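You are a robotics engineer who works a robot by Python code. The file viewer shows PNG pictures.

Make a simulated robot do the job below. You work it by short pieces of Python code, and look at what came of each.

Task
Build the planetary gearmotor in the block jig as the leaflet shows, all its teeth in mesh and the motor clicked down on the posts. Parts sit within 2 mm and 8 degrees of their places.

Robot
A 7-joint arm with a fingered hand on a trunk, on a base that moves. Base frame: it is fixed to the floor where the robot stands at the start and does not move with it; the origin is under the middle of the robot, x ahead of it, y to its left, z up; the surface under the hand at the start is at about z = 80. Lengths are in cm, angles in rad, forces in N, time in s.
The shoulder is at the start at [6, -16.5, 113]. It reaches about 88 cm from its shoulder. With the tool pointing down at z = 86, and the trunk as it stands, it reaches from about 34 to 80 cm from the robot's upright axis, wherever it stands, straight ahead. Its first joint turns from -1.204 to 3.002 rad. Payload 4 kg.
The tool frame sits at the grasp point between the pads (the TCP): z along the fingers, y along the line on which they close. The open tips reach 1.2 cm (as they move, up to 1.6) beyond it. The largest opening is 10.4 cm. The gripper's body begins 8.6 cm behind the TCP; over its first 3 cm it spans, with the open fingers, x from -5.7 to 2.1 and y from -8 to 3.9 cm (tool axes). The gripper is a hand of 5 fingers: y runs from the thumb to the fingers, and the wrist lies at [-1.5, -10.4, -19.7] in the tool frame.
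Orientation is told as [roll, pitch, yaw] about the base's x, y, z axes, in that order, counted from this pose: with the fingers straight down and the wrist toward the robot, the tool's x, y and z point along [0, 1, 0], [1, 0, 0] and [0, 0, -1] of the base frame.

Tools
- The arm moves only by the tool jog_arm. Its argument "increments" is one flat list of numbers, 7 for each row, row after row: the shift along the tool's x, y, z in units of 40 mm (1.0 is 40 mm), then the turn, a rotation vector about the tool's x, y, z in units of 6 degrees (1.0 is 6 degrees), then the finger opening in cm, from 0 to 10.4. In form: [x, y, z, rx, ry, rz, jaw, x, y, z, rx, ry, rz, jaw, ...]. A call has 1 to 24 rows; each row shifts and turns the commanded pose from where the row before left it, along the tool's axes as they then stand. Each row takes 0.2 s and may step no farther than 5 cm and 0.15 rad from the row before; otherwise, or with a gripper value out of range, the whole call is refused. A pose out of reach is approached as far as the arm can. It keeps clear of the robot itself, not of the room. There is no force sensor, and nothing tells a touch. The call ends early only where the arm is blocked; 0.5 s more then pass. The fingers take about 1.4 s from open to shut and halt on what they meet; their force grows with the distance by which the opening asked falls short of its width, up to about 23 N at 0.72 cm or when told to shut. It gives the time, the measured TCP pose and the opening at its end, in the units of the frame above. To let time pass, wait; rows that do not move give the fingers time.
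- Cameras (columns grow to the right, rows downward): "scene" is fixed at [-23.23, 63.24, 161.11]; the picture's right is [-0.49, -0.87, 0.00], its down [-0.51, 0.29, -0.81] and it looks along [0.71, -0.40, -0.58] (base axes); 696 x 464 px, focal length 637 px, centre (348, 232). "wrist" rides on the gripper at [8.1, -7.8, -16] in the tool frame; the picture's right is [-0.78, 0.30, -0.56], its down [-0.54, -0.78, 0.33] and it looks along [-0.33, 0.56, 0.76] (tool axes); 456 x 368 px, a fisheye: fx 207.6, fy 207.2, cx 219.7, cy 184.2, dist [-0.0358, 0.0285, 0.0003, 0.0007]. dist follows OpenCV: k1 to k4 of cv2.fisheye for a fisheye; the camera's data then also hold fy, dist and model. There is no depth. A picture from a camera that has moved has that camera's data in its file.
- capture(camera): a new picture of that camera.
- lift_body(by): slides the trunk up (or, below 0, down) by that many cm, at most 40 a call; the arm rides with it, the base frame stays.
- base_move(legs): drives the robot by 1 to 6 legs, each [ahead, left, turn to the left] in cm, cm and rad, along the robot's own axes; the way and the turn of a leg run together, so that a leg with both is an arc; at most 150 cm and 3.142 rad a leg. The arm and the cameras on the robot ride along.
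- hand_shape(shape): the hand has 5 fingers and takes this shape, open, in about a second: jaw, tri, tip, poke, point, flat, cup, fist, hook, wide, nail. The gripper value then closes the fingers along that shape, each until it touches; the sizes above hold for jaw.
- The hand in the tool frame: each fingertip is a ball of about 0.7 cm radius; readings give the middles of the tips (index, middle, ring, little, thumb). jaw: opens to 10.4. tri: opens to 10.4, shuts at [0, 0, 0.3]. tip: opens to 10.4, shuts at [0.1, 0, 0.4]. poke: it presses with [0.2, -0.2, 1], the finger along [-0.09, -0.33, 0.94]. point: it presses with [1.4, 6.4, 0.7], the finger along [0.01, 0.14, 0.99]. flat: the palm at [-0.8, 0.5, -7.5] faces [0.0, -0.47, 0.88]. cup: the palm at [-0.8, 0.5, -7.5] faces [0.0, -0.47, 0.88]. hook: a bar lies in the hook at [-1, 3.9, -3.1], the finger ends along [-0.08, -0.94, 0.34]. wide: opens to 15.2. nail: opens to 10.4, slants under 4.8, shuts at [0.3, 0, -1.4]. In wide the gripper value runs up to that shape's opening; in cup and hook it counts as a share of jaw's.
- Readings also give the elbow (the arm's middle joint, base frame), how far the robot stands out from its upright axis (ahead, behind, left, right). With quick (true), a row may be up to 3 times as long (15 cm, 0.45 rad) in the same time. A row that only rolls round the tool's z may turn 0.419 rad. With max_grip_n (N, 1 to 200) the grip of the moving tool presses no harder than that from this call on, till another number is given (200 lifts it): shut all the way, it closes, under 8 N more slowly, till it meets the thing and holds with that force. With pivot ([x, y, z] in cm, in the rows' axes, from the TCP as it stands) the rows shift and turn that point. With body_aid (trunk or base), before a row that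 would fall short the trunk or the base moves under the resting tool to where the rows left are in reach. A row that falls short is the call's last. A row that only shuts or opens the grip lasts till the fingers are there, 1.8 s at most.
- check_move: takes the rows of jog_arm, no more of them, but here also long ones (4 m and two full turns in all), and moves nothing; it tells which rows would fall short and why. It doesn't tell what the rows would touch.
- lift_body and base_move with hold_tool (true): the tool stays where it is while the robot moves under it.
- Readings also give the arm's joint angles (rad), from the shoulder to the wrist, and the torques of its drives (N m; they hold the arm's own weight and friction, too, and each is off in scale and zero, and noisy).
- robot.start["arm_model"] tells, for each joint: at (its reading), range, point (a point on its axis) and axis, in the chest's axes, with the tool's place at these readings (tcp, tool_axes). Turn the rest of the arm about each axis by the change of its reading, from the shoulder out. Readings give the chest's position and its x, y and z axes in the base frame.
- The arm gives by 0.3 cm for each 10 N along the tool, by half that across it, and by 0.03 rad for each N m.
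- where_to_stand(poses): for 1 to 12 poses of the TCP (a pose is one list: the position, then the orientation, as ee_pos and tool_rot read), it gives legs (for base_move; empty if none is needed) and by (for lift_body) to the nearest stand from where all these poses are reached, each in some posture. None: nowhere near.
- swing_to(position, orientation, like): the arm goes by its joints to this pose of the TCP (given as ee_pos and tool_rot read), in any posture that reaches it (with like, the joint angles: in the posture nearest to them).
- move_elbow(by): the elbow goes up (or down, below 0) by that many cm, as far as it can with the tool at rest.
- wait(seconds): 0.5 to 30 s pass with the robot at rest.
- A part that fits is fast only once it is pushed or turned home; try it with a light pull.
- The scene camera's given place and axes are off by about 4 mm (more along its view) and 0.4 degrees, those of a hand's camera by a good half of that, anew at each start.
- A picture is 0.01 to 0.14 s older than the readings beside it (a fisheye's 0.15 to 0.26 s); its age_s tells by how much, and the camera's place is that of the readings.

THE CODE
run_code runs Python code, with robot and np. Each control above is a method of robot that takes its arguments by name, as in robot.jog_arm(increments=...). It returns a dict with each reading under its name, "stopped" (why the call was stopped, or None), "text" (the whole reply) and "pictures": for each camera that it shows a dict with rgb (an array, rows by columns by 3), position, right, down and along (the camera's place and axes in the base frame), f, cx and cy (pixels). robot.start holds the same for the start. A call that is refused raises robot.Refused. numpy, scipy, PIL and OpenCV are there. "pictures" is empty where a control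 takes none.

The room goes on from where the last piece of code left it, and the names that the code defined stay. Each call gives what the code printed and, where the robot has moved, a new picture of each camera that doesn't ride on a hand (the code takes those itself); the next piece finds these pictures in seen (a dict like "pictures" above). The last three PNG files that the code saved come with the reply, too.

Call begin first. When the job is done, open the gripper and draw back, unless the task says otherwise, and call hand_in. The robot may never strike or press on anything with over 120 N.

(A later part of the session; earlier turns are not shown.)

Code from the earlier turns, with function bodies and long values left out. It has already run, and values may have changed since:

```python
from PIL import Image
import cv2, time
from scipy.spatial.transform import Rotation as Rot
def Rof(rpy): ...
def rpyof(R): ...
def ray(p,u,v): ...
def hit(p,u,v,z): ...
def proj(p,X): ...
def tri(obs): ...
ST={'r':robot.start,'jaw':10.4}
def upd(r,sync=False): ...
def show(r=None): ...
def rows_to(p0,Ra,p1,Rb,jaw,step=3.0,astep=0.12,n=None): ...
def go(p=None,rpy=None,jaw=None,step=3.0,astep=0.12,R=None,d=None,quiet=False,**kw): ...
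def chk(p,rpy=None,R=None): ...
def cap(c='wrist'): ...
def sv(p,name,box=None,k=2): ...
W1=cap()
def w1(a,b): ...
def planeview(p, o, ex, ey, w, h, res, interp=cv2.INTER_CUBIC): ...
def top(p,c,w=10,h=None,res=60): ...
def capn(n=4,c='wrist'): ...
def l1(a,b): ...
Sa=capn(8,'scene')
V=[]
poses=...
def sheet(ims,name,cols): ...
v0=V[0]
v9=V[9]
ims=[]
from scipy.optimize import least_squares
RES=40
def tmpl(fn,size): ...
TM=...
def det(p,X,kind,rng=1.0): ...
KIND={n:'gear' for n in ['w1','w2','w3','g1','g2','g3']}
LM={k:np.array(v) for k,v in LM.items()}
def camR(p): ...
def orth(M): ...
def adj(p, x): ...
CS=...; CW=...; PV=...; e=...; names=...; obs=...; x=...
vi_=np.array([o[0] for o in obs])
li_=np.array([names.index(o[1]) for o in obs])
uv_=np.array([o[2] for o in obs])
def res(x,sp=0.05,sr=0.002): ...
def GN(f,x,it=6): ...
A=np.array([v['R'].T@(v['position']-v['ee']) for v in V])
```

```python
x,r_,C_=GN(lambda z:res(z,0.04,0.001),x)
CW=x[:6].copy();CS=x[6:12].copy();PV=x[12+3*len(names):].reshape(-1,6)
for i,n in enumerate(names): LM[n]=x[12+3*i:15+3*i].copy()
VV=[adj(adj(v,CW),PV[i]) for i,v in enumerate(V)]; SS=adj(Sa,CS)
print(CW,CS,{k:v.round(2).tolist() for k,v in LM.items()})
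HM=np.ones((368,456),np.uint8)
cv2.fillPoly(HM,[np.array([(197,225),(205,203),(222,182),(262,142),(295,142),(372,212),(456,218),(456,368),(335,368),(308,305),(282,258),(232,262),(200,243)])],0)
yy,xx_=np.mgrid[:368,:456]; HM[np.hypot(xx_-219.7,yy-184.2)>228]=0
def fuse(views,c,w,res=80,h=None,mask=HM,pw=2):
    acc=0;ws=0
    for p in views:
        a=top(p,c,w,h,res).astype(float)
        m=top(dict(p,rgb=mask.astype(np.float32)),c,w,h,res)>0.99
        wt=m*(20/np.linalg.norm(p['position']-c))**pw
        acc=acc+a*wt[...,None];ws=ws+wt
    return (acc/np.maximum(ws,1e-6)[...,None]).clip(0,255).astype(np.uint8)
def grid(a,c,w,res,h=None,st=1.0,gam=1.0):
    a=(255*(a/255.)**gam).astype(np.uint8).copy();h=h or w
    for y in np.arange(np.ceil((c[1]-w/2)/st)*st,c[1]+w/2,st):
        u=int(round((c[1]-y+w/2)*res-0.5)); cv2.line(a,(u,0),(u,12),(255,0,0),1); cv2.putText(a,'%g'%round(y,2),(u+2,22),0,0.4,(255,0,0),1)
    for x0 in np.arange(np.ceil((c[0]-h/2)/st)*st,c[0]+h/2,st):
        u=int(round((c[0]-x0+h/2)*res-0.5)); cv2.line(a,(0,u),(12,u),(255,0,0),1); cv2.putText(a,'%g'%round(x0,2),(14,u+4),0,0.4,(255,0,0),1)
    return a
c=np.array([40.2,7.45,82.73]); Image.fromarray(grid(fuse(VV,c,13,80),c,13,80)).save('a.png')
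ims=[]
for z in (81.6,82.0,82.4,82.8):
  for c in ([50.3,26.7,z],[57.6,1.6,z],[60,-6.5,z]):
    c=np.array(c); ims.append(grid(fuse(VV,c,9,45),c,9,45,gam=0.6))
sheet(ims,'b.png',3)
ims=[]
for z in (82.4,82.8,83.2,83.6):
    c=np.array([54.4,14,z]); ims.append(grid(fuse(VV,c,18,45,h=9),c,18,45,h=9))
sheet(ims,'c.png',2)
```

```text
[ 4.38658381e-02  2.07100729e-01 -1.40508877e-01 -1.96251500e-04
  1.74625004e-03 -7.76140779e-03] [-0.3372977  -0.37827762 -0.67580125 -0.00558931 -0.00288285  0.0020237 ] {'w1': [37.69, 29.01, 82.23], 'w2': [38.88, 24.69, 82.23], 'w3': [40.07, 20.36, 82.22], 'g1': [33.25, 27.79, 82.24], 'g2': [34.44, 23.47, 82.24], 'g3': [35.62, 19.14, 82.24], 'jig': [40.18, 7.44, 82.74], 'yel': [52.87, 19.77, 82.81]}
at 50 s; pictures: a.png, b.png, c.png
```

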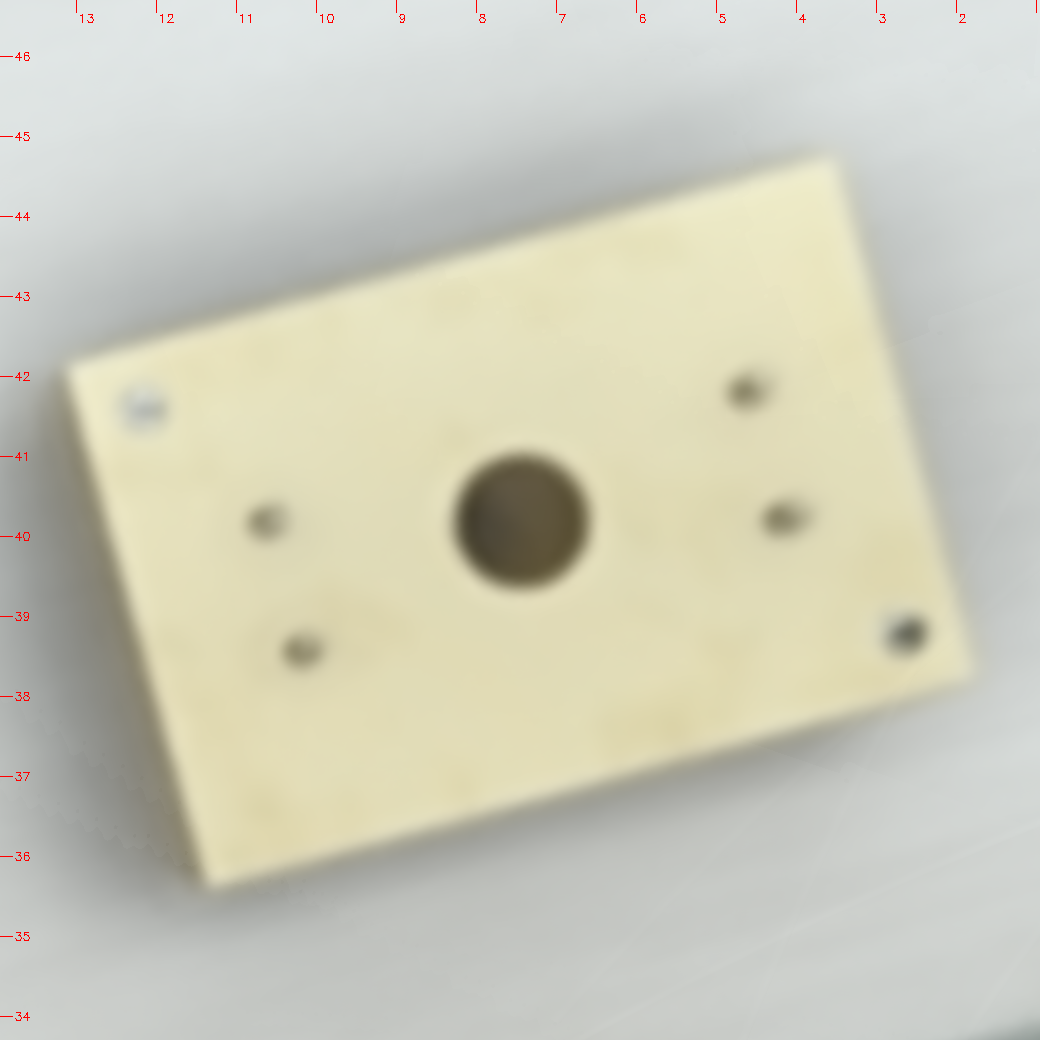

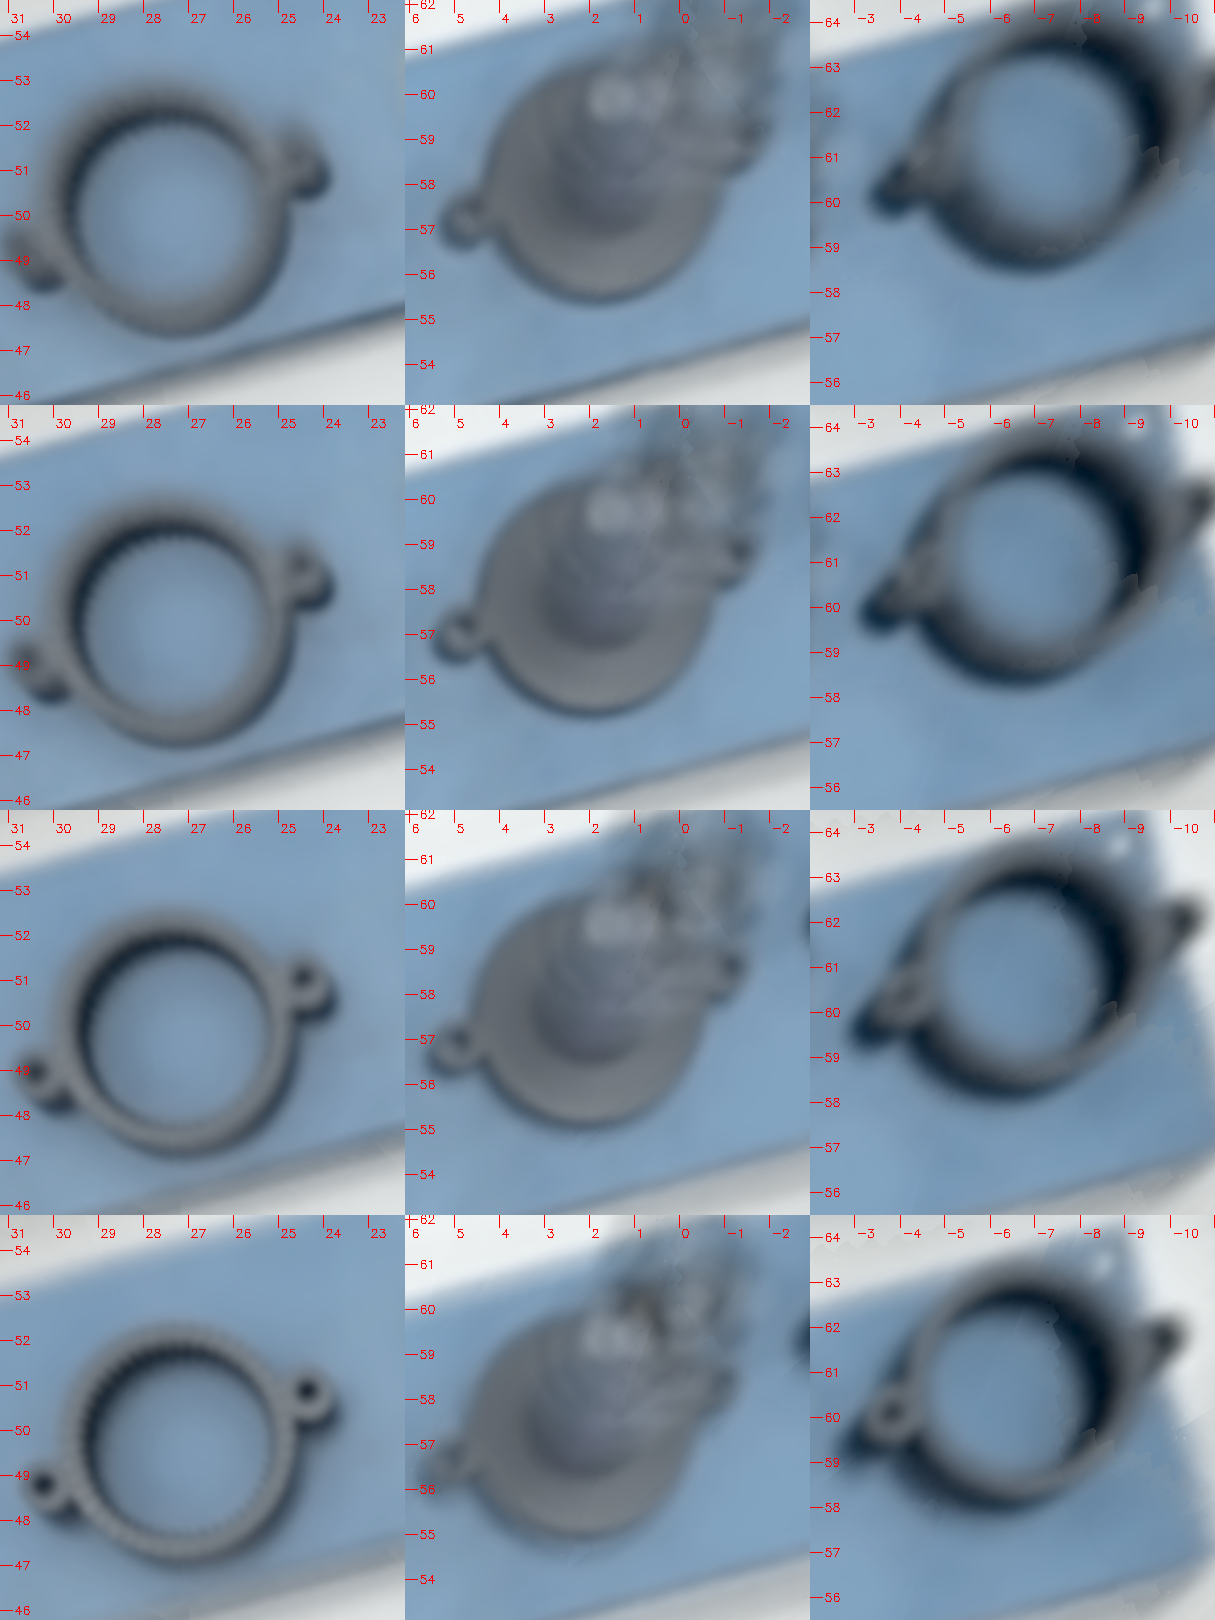

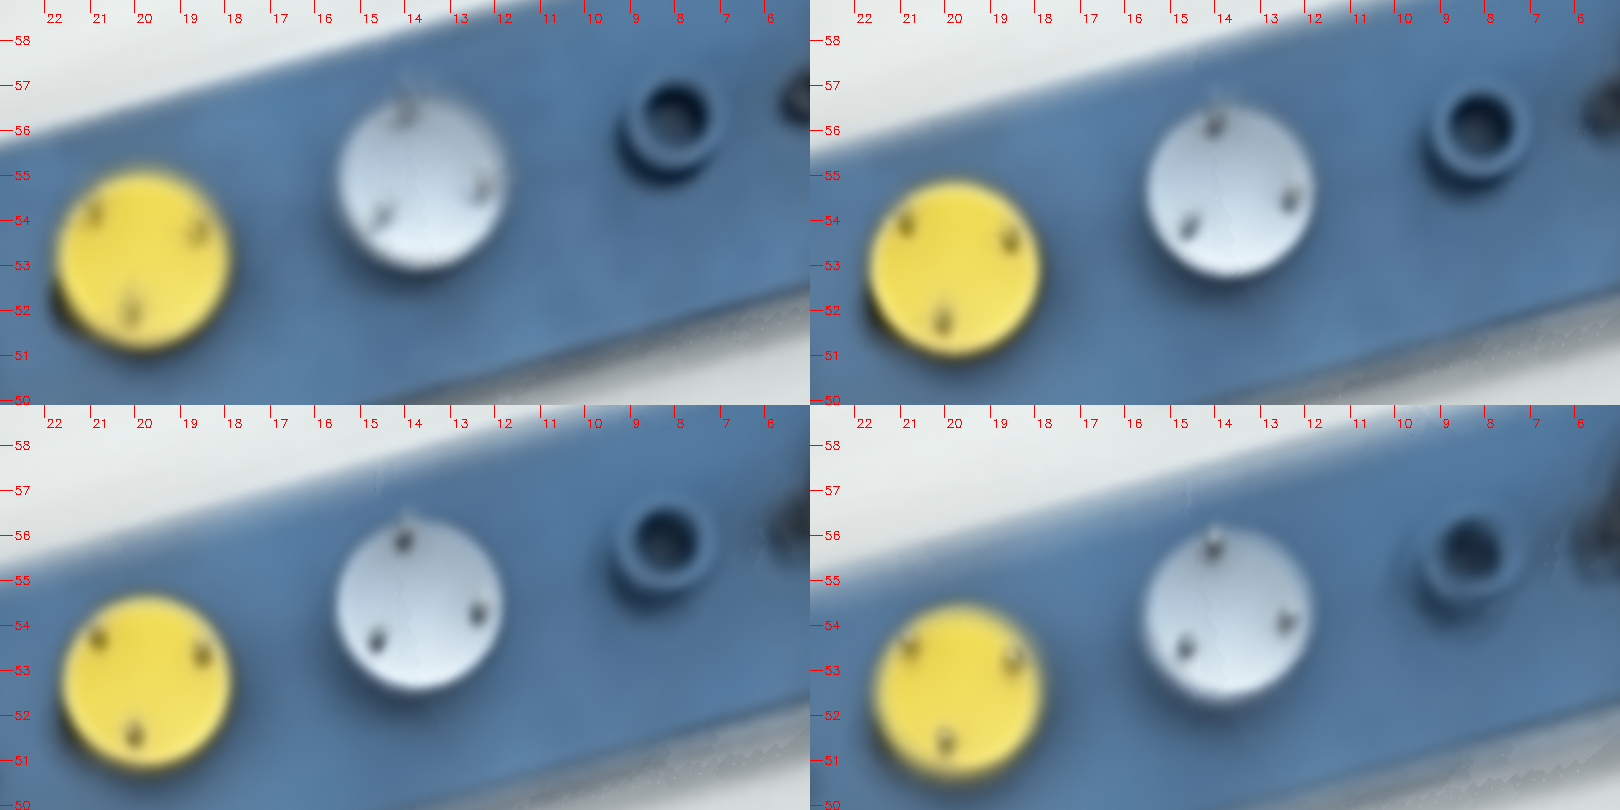

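```python
go([42,5,112],[0,0,0.3])
Sb=cap('scene')
r=upd(robot.lift_body(by=15),True); show()
Sc=cap('scene')
go([36,0,122],[0,0.6,0.3])
print(ST['r']['text'])
Wb=cap(); sv(Wb,'a.png',k=2.5)
sheet([np.array(Image.fromarray(q['rgb']).crop((496,100,696,464)).resize((600,1092),Image.LANCZOS)) for q in (Sb,Sc)],'b.png',2)
```

```text
t 51.0 pos [42.03, 5.02, 112.09] rot [-0.002, -0.002, 0.302] w 0.42 stop None | cmd [ 42.   5. 112.] [0.  0.  0.3]
t 53.5 pos [42.13, 4.98, 127.1] rot [-0.002, 0.0, 0.302] w 0.42 stop None | cmd [ 42.13   4.98 127.1 ] [-0.002  0.     0.302]
t 55.1 pos [36.03, -0.08, 121.94] rot [0.004, 0.596, 0.305] w 0.42 stop None | cmd [ 36.   0. 122.] [0.  0.6 0.3]
time_s: 55.1
ee_pos: [36.03, -0.08, 121.94]
tool_rot: [0.004, 0.596, 0.305]
width: 0.42
shape: tip
fingertips: [[0.09, 0.9, 0.4], [-0.92, -0.42, -4.67], [-2.49, -0.72, -5.42], [-3.6, -0.75, -6.24], [-0.02, -1.05, 0.24]]
joint angles: [2.082, 0.534, -1.623, 1.981, -1.129, 1.566, -2.002]
joint torques: [12.03, 0.52, 5.3, -2.96, -0.14, -0.07, 0.08]
elbow: [32.45, -32.21, 142.78]
joints allow a turn about the tool's z of: [2.094, -1.047]
trunk travel left (down, up): [-77.5, 13.5]
robot x, y, heading: [0.16, 0.24, 0.001]
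stands out: [44.6, 24.0, 24.0, 38.5]
chest position: [0.38, -0.32, 128.21]
chest axes: [[1.0, 0.0, -0.0025], [0.0, 1.0, 0.0019], [0.0025, -0.0019, 1.0]]
at 55 s; pictures: scene, a.png, b.png
```

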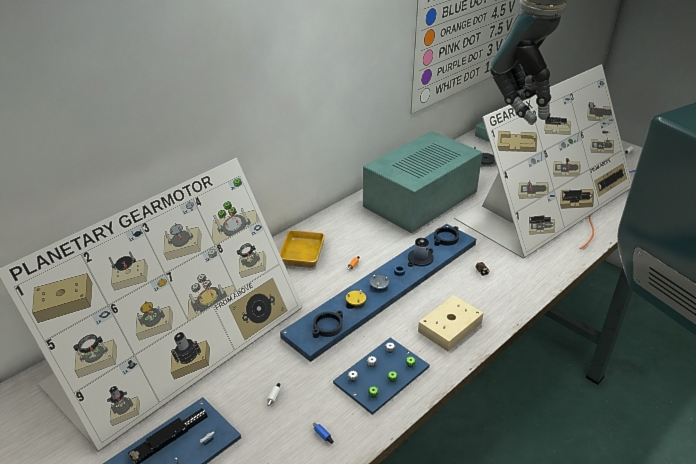

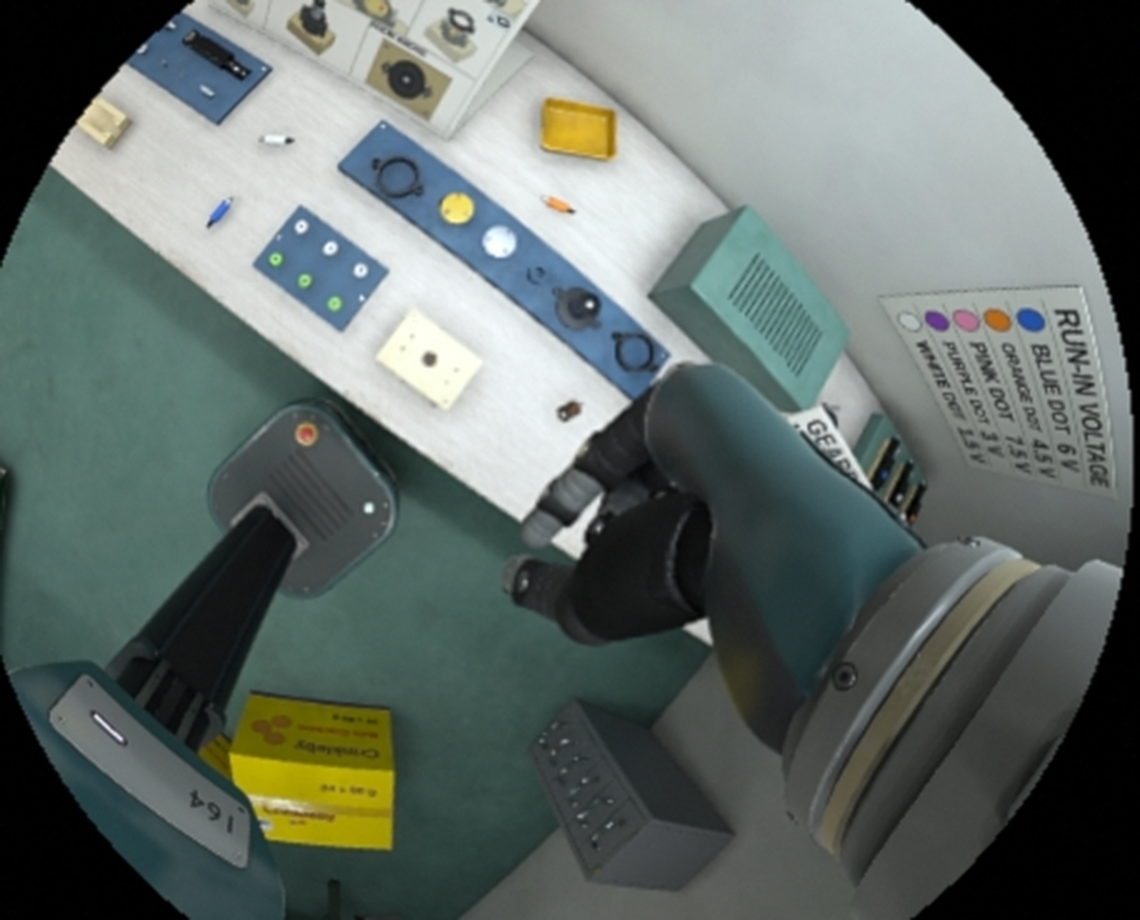

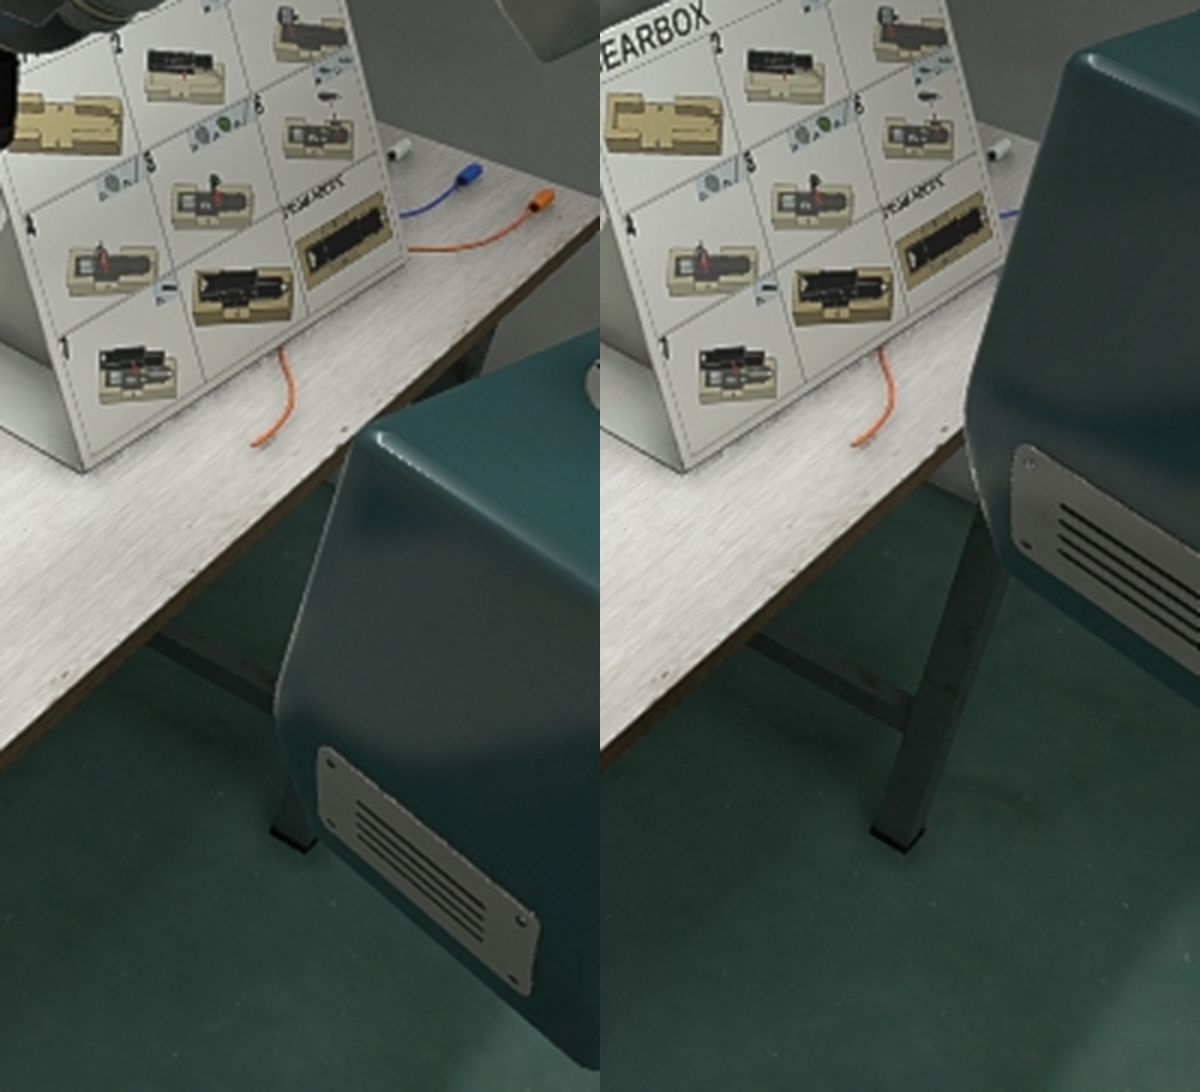

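```python
Sb2=adj(Sb,CS);Sc2=adj(Sc,CS);Sc2['position']=Sc2['position']-[0,0,15]
for n,a,b in [('topFL',(378,436),(1087-600,60)),('screw',(331,763),(1031-600,463)),('belly',(276,712),(966-600,408)),('bot',(320,842),(1008-600,572))]:
    print(n,tri([(Sb2,496+a[0]/3,100+a[1]/3),(Sc2,496+b[0]/3,100+b[1]/3)]))
TH=0.267;U=np.array([np.cos(TH),np.sin(TH),0]);Vv=np.array([-np.sin(TH),np.cos(TH),0])
leg=hit(SS,595,380,0);print('leg',leg,leg@U,leg@Vv)
Wb2=adj(Wb,CW)
for n,a,z in [('yellow box',(392,700),0),('yellow box',(252,693),0),('drawer',(580,700),0),('base FR',(395,510),20),('baseFL',(310,400),20),('baseBR',(305,597),20)]:
    print(n,hit(Wb2,a[0]/2.5,a[1]/2.5,z).round(1))
AM=robot.start['arm_model']
def FK(q):
    Rr=np.eye(3);t=np.zeros(3);pts=[]
    for i in range(7):
        p=np.array(AM['point'][i]);a=np.array(AM['axis'][i]);a=a/np.linalg.norm(a)
        pts.append(Rr@p+t)
        Q=Rot.from_rotvec(a*(q[i]-AM['at'][i])).as_matrix()
        t=t+Rr@(p-Q@p);Rr=Rr@Q
    return np.array(pts),Rr@np.array(AM['tcp'])+t,Rr@np.array(AM['tool_axes']).T
r=ST['r'];pts,tcp,Rt=FK(r['joint angles']);print(pts+r['chest position'],tcp+r['chest position'])
print([ (Rt.T@(p-tcp)).round(1) for p in pts[4:]])
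Image.fromarray(grid(top(Wb2,[10,-30,0],200,res=5),[10,-30,0],200,5,st=10)).save('a.png')
```

```text
topFL (array([ 10.67388773,  10.57555709, 119.44265007]), [array([-1.2, -0.3]), array([1.4, 0.2])])
screw (array([  7.60823793,  11.6000503 , 105.6249193 ]), [array([-0.2, -0.1]), array([0.2, 0.1])])
belly (array([ 10.02510665,  12.46063704, 106.75620156]), [array([-0.4, -0.1]), array([0.5, 0.1])])
bot (array([ 8.27846419,  9.47249823, 99.13298485]), [array([-0.7, -0.3]), array([0.8, 0.2])])
leg [ 59.54120353 -74.43837928   0.        ] 37.79172313804516 -87.51007307545815
yellow box [-31.4 -66.1   0. ]
yellow box [-65.6 -34.7   0. ]
drawer [  13.1 -112.4    0. ]
base FR [ 15.9 -16.1  20. ]
baseFL [16.8 16.7 20. ]
baseBR [-16.8 -18.1  20. ]
[[  6.07        -9.6        128.23      ]
 [  6.06770684 -16.60000091 128.24954449]
 [ 13.71219618 -21.77576874 132.57598761]
 [ 32.48853965 -32.15977251 143.07400607]
 [ 35.5781243  -22.24702308 144.1887552 ]
 [ 38.42106663  -0.68386426 144.56193131]
 [ 38.69306002  -0.59734877 139.06721251]] [3.57065368e+01 5.29852656e-02 1.22358845e+02]
[array([-21.3, -17.8, -14.3]), array([ -1.5, -10.5, -19.7]), array([ -1.5,  -7.1, -15.3])]
at 55 s; pictures: a.png
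```

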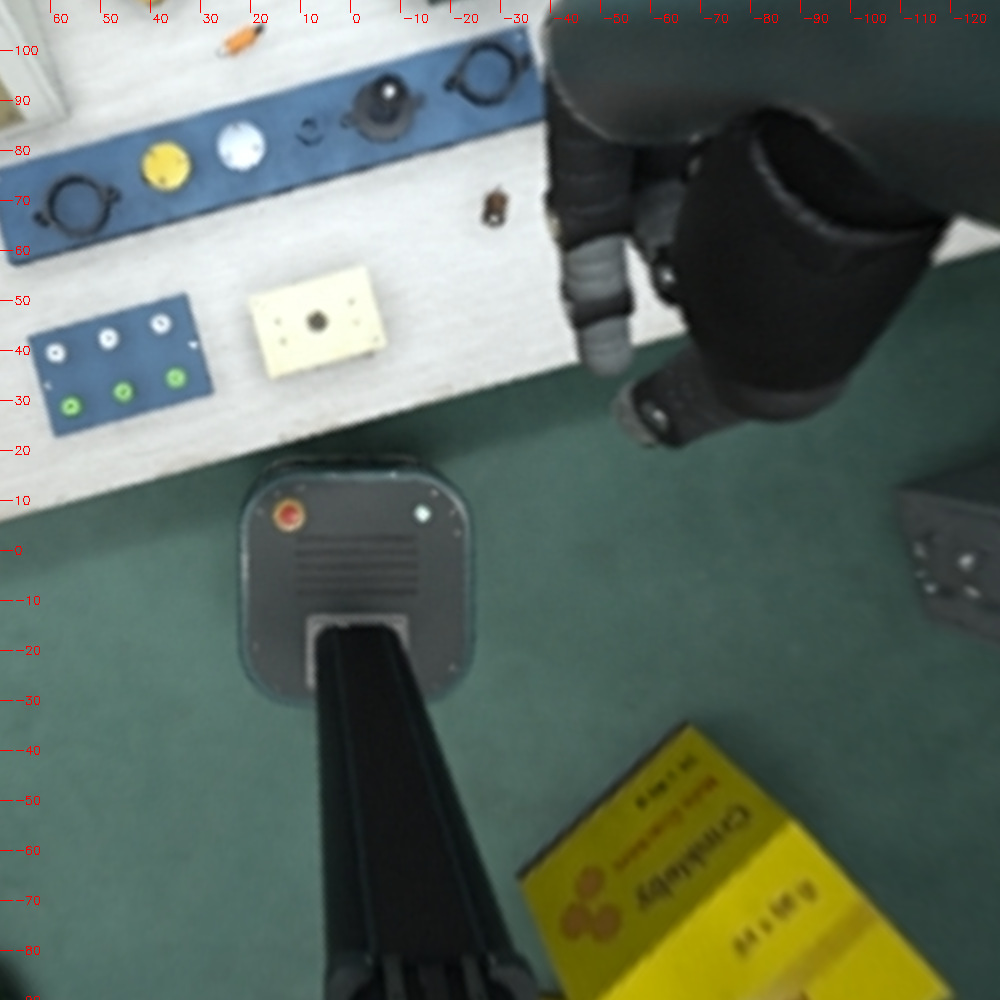

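```python
W1c=adj(W1,CW)
def c10(a,b): return (150+a/10-0.5,170+b/10-0.5)
e1=hit(W1c,*c10(258,315),81.8);e2=hit(W1c,*c10(375,467),81.8);print(e1,e2,np.linalg.norm(e1-e2),np.arctan2(*(e1-e2)[1::-1]))
Image.fromarray(grid(top(W1c,[80,-36,81.8],44,res=25),[80,-36,0],44,25,st=2)).save('a.png')
sv(Sa,'b.png',(465,135,510,180),20)
r=upd(robot.hand_shape(shape='tri'));print(r['fingertips'])
go([40,0,125],[0,0,0.267],jaw=5.2);print(ST['r']['fingertips'])
sv(cap(),'c.png',k=2.5)
```

```text
[ 85.41599967 -33.60319984  81.8       ] [ 83.04429102 -39.2391002   81.8       ] 6.114603401514274 1.1724701321287379
[[0.68, 5.61, 0.38], [-0.84, 5.6, 0.39], [-2.49, -0.72, -5.42], [-3.6, -0.75, -6.24], [0.05, -5.77, 0.21]]
t 57.9 pos [40.02, 0.27, 124.99] rot [-0.004, -0.002, 0.265] w 5.12 stop None | cmd [ 40.   0. 125.] [0.    0.    0.267]
[[0.92, 3.35, 0.48], [-0.86, 3.31, 0.48], [-2.49, -0.72, -5.42], [-3.59, -0.9, -6.18], [-0.04, -3.26, 0.35]]
at 58 s; pictures: scene, a.png, b.png, c.png
```

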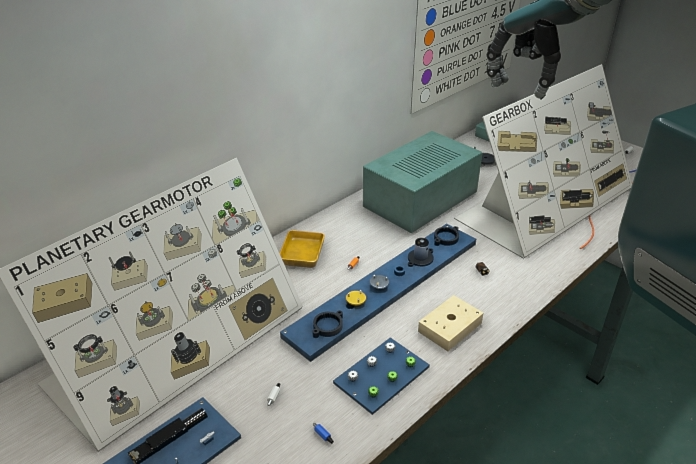

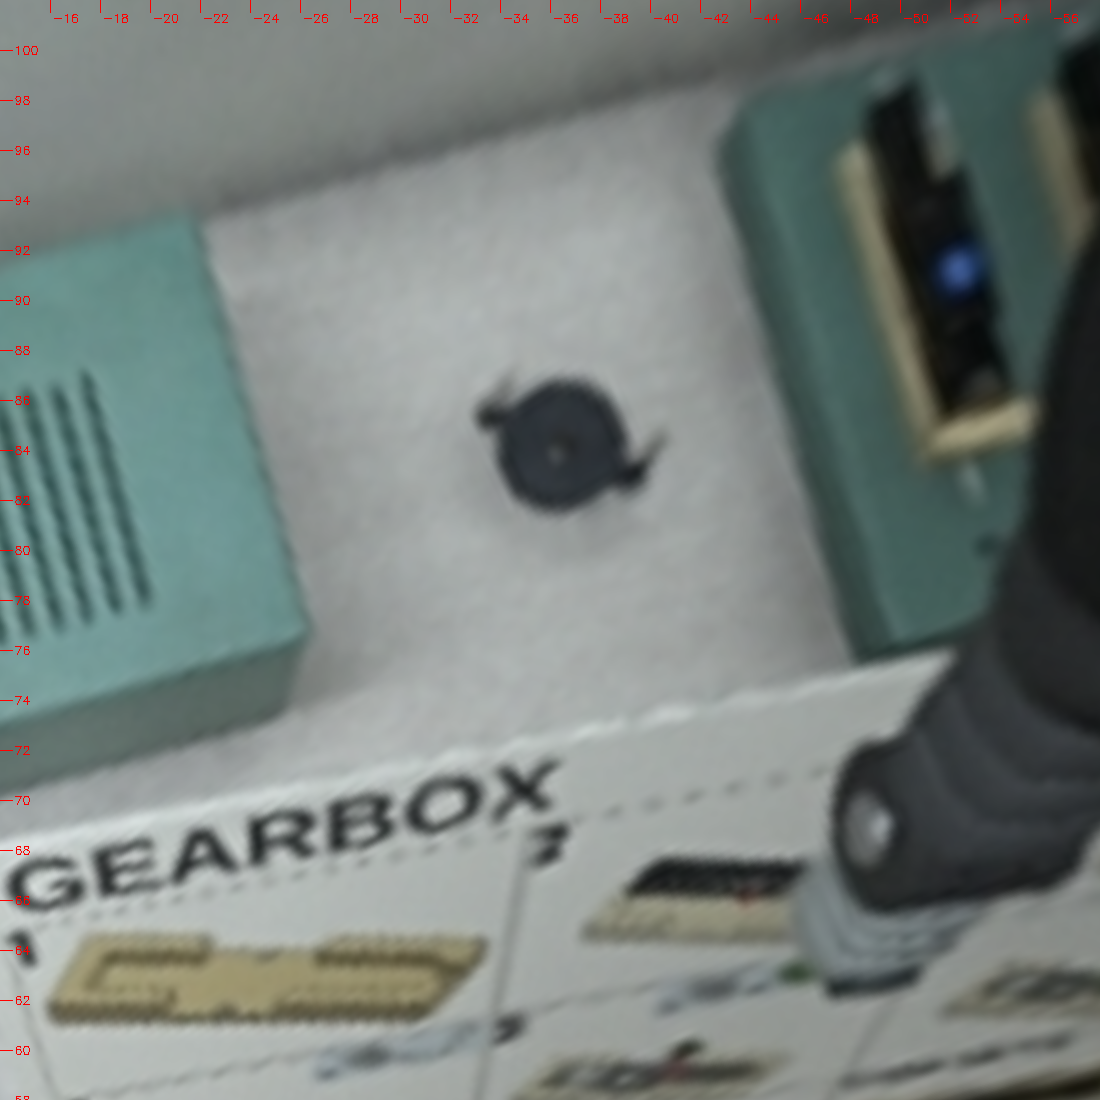

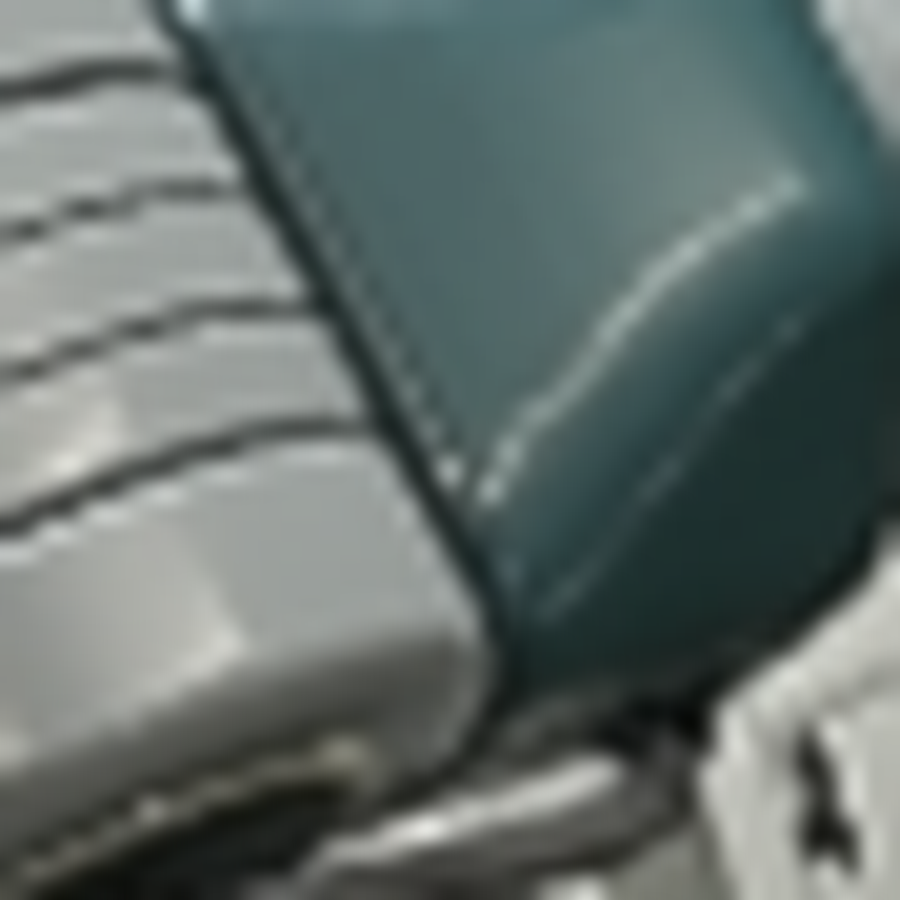

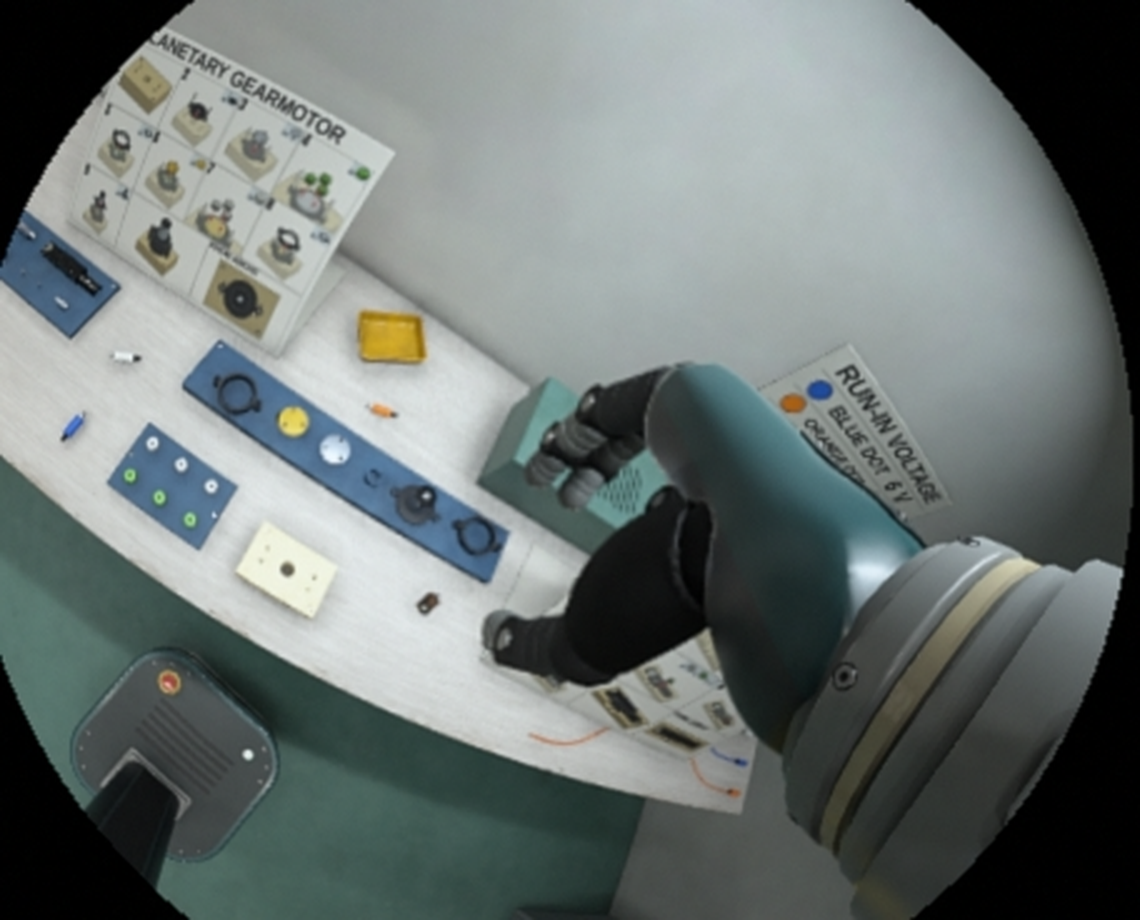

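```python
RNG=np.array(AM['range']);AP=np.array(AM['point']);AX=np.array(AM['axis']);AX=AX/np.linalg.norm(AX,axis=1)[:,None];AT=np.array(AM['at'])
def rod(a,t):
    K=np.array([[0,-a[2],a[1]],[a[2],0,-a[0]],[-a[1],a[0],0]]);return np.eye(3)+np.sin(t)*K+(1-np.cos(t))*K@K
def FK2(q):
    Rr=np.eye(3);t=np.zeros(3);pts=[];axs=[]
    for i in range(7):
        pts.append(Rr@AP[i]+t);axs.append(Rr@AX[i]);Q=rod(AX[i],q[i]-AT[i]);t=t+Rr@(AP[i]-Q@AP[i]);Rr=Rr@Q
    return np.array(pts),np.array(axs),Rr@np.array(AM['tcp'])+t,Rr@np.array(AM['tool_axes']).T
def IK(p,R,q):
    q=np.array(q,float)
    for k in range(60):
        pts,axs,t,Rt=FK2(q);e=np.r_[p-t,20*cv2.Rodrigues(R@Rt.T)[0].ravel()]
        if np.linalg.norm(e)<0.02: return q,pts
        J=np.vstack([np.cross(axs,t-pts).T,20*axs.T]);dq=J.T@np.linalg.solve(J@J.T+1*np.eye(6),e)
        q=np.clip(q+dq*min(1,0.4/np.abs(dq).max()),RNG[:,0]+0.1,RNG[:,1]-0.1)
    return None,None
LA=np.array([63.5,-15.1,107.]);LB=np.array([71.9,-56.6,107.]);LD=np.array([49.3,-18.3,80.])-LA
LP=np.array([LA+(LB-LA)*a+LD*b for a in np.linspace(0,1,30) for b in np.linspace(0,0.6,10)])
def clear(P):
    S=np.vstack([P[3]+(P[5]-P[3])*a for a in np.linspace(0,1,12)]+[P[1]+(P[3]-P[1])*a for a in np.linspace(0,1,8)]+[P[6]])
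    return np.linalg.norm(S[:,None]-LP[None],axis=2).min(), 84.5-(S@U).max()
rng=np.random.default_rng(0);PB=np.array([84.2,-36.4,82.2]);out=[]
t0=time.time()
for yaw in (-1.0,-0.4,2.1):
  for ru,rv,hd in [(20,-38,0.267),(20,-25,0.267),(20,-50,0.267),(20,-45,0.8),(20,-25,-0.2)]:
    for cz in (128,140):
        C=U*ru+Vv*rv+[0,0,cz];Rz=rod([0,0,1],hd);best=None
        for k in range(14):
            q,pts=IK(Rz.T@(PB-C),Rz.T@Rof([0,0,yaw]),rng.uniform(RNG[:,0],RNG[:,1]))
            if q is None: continue
            P=pts@Rz.T+C;c=clear(P)
            if best is None or min(c)>min(best[0]) or (abs(min(c)-min(best[0]))<0.1 and c[0]>best[0][0]): best=(c,q,P[3])
        if best: print(yaw,ru,rv,hd,cz,np.round(best[0],1),best[1].round(2),best[2].round(0))
print(time.time()-t0)
```

```text
-1.0 20 -38 0.267 128 [ 8.8 16.5] [ 1.57  0.38 -2.46  1.58 -1.98  1.24 -0.44] [ 73. -48. 127.]
-1.0 20 -38 0.267 140 [ 8.7 16.5] [ 1.27  0.26 -2.46  1.21 -2.05  1.11 -0.45] [ 71. -45. 129.]
-1.0 20 -25 0.267 128 [ 7.2 16.5] [ 1.58  0.69 -2.47  1.58 -2.15  1.14 -0.62] [ 67. -46. 127.]
-1.0 20 -25 0.267 140 [ 8.1 16.5] [ 1.27 -0.27  2.45  1.21  2.68 -0.13  2.17] [ 64. -17. 129.]
-1.0 20 -50 0.267 128 [ 1.1 16.5] [ 0.27 -0.3  -0.21  1.44 -0.88 -1.7   1.4 ] [ 50. -44.  97.]
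-1.0 20 -50 0.267 140 [ 8.6 16.5] [ 1.2   0.02 -2.39  1.05 -1.95  1.23 -0.46] [ 72. -48. 127.]
-1.0 20 -45 0.8 128 [10.2 16.5] [ 1.32  1.05 -2.11  1.83 -2.18  1.5  -0.31] [ 80. -53. 123.]
-1.0 20 -45 0.8 140 [10.7 16.5] [ 1.23  0.74 -2.41  1.47 -2.09  1.14 -0.16] [ 79. -43. 130.]
-1.0 20 -25 -0.2 128 [ 3.5 16.5] [ 1.37  0.2  -2.11  1.24 -2.22  1.26 -0.95] [ 59. -48. 120.]
-1.0 20 -25 -0.2 140 [ 4.9 16.5] [ 1.16 -0.02 -2.38  0.78 -2.09  0.97 -0.94] [ 59. -40. 125.]
-0.4 20 -38 0.267 128 [ 5.3 19.4] [ 1.58  0.55 -2.47  1.76 -2.46  1.09 -0.73] [ 72. -54. 127.]
-0.4 20 -38 0.267 140 [ 4.6 19.4] [ 1.14  0.53 -2.2   1.4   0.47 -1.05  2.32] [ 69. -54. 127.]
-0.4 20 -25 0.267 128 [ 3.5 19.4] [ 1.58  0.88 -2.47  1.71  0.55 -0.91  2.2 ] [ 64. -52. 127.]
-0.4 20 -25 0.267 140 [ 5.3 19.4] [ 1.27 -0.22  2.47  1.35  0.02 -0.41 -1.98] [ 64. -19. 129.]
-0.4 20 -50 0.267 128 [ 6.1 19.4] [ 1.51  0.27 -2.36  1.67 -2.3   1.23 -0.67] [ 76. -56. 125.]
-0.4 20 -50 0.267 140 [ 5.1 19.4] [ 1.11  0.27 -2.16  1.31  0.58 -1.19  2.34] [ 73. -57. 124.]
-0.4 20 -45 0.8 128 [ 6.9 19.4] [ 1.53  1.1  -2.47  1.99 -2.57  1.27 -0.55] [ 80. -54. 126.]
-0.4 20 -45 0.8 140 [ 7.1 19.4] [ 1.22  0.84 -2.47  1.63 -2.62  1.08 -0.34] [ 79. -47. 131.]
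-0.4 20 -25 -0.2 128 [ 2.1 19.4] [ 1.5   0.29 -2.34  1.42 -2.41  0.84 -1.17] [ 59. -51. 125.]
-0.4 20 -25 -0.2 140 [ 0.9 19.4] [ 1.05  0.26 -1.97  1.02 -2.67  0.79 -1.38] [ 55. -49. 123.]
2.1 20 -38 0.267 128 [13.6  8.7] [ 1.52 -0.12  2.47  1.13  1.42  1.35  0.32] [ 71. -34. 125.]
2.1 20 -38 0.267 140 [9.5 8.7] [ 0.97  0.49 -1.76  0.61  2.38 -1.1  -2.12] [ 67. -53. 122.]
2.1 20 -25 0.267 128 [9.9 8.7] [ 1.43  0.71 -2.47  0.83 -0.2   1.18  0.82] [ 66. -47. 123.]
2.1 20 -50 0.267 128 [13.7  8.7] [ 1.53  0.41 -2.47  1.22 -0.19  0.72  1.18] [ 76. -61. 125.]
2.1 20 -50 0.267 140 [13.   8.7] [ 1.2  -0.22  2.47  0.74  1.54  1.17  0.55] [ 70. -43. 126.]
2.1 20 -45 0.8 128 [12.3  8.7] [ 0.96  1.37 -1.68  1.5  -0.76  0.78  1.37] [ 75. -63. 123.]
2.1 20 -45 0.8 140 [14.3  8.7] [ 0.72  1.1  -1.63  1.11 -0.54  0.75  1.06] [ 76. -58. 127.]
8.888489246368408
at 58 s; pictures: none, as the robot has not moved
```

```python
r=upd(robot.lift_body(by=6),True)
r=upd(robot.base_move(legs=[[0,0,0.267],[10,-45,0]]),True);print(r['text'])
sv(cap(),'a.png',k=2)
```

```text
time_s: 64.0
ee_pos: [60.12, -29.69, 130.94]
tool_rot: [-0.003, -0.003, 0.525]
width: 5.13
shape: tri
fingertips: [[0.92, 3.35, 0.48], [-0.86, 3.31, 0.48], [-2.54, -0.74, -5.58], [-3.59, -0.9, -6.18], [-0.04, -3.26, 0.35]]
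joint angles: [2.22, 0.658, -1.606, 2.257, -1.581, 1.389, -1.759]
joint torques: [9.35, -1.12, 3.93, -4.49, -0.87, -0.27, 0.15]
elbow: [58.32, -67.4, 150.96]
trunk travel left (down, up): [-83.4, 7.6]
robot x, y, heading: [21.29, -40.19, 0.26]
stands out: [46.8, 24.0, 24.0, 42.4]
chest position: [21.89, -40.35, 133.8]
chest axes: [[0.9664, 0.2571, -0.0021], [-0.2571, 0.9664, 0.0023], [0.0026, -0.0017, 1.0]]
at 64 s; pictures: scene, a.png
```

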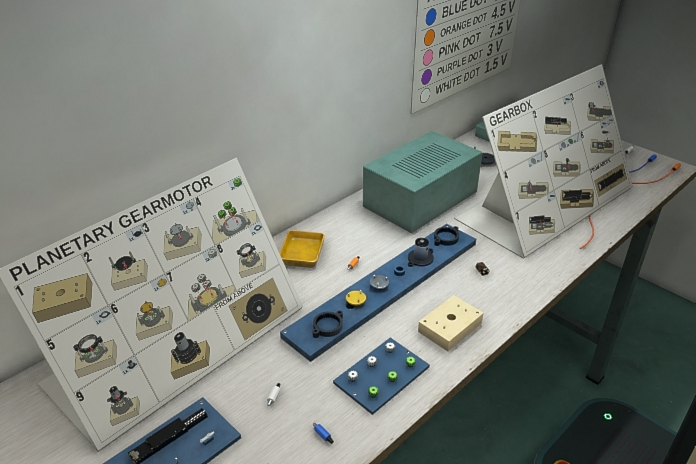

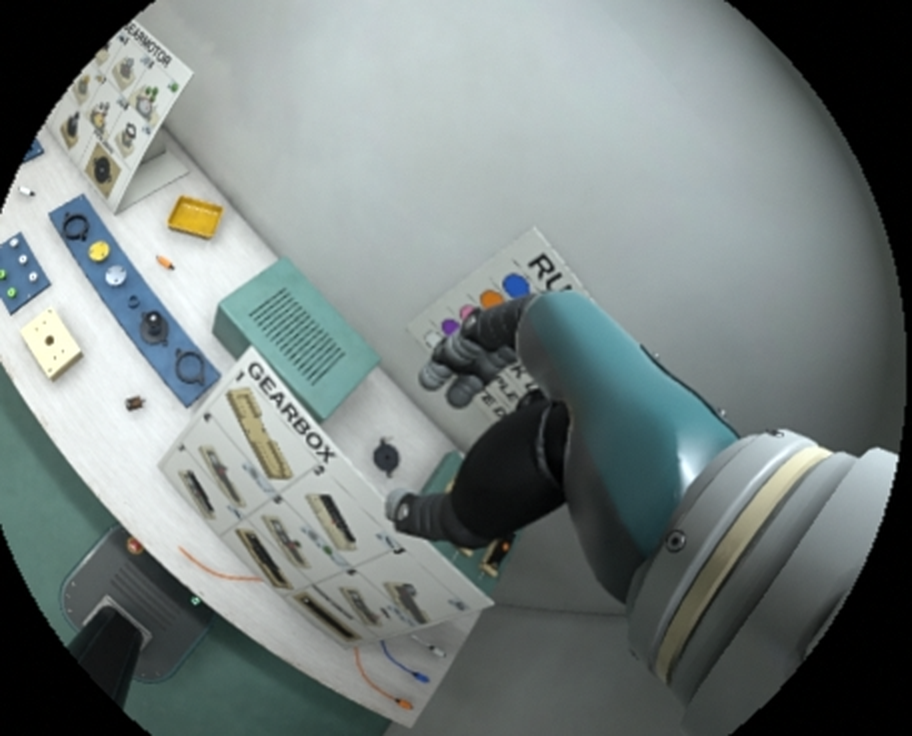

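```python
r=upd(robot.base_move(legs=[[10,0,0],[0,0,0.53]]),True);print(r['text'])
def arm():
    r=ST['r'];pts=FK2(r['joint angles'])[0];P=pts@np.array(r['chest axes'])+r['chest position']
    print('q',r['joint angles'],'elbow',r['elbow'],'wrist',P[5].round(1),'clear leaflet/wall',np.round(clear(P),1));return P
chk([82,-36,118],[0,0,2.0])
```

```text
time_s: 66.9
ee_pos: [58.88, -8.91, 130.93]
tool_rot: [-0.004, -0.003, 1.06]
width: 5.13
shape: tri
fingertips: [[0.92, 3.35, 0.48], [-0.86, 3.31, 0.48], [-2.54, -0.74, -5.58], [-3.59, -0.9, -6.18], [-0.04, -3.26, 0.35]]
joint angles: [2.222, 0.658, -1.606, 2.257, -1.58, 1.391, -1.759]
joint torques: [9.33, -1.28, 4.08, -4.59, -0.91, -0.34, 0.14]
elbow: [76.61, -42.19, 151.1]
trunk travel left (down, up): [-83.4, 7.6]
robot x, y, heading: [30.95, -37.15, 0.798]
stands out: [46.8, 24.0, 24.0, 42.4]
chest position: [31.49, -37.6, 133.95]
chest axes: [[0.6986, 0.7155, -0.0018], [-0.7155, 0.6986, 0.0023], [0.0029, -0.0004, 1.0]]
would fall short: row 4, 5, 6 (row 4: joint 7 at its end (1 is at the shoulder); short by 4.8 cm and 0.122 rad; another posture of the arm reaches the last pose; with body_aid the robot looks for a place from which the rows are in reach)
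fingertips at the last pose, as now bent (base frame): [[79.9, -33.3, 117.7], [81.5, -32.6, 117.7], [84.7, -35.5, 123.8], [85.7, -35.2, 124.4], [83.5, -38.9, 117.9]]
at 67 s; pictures: scene
```

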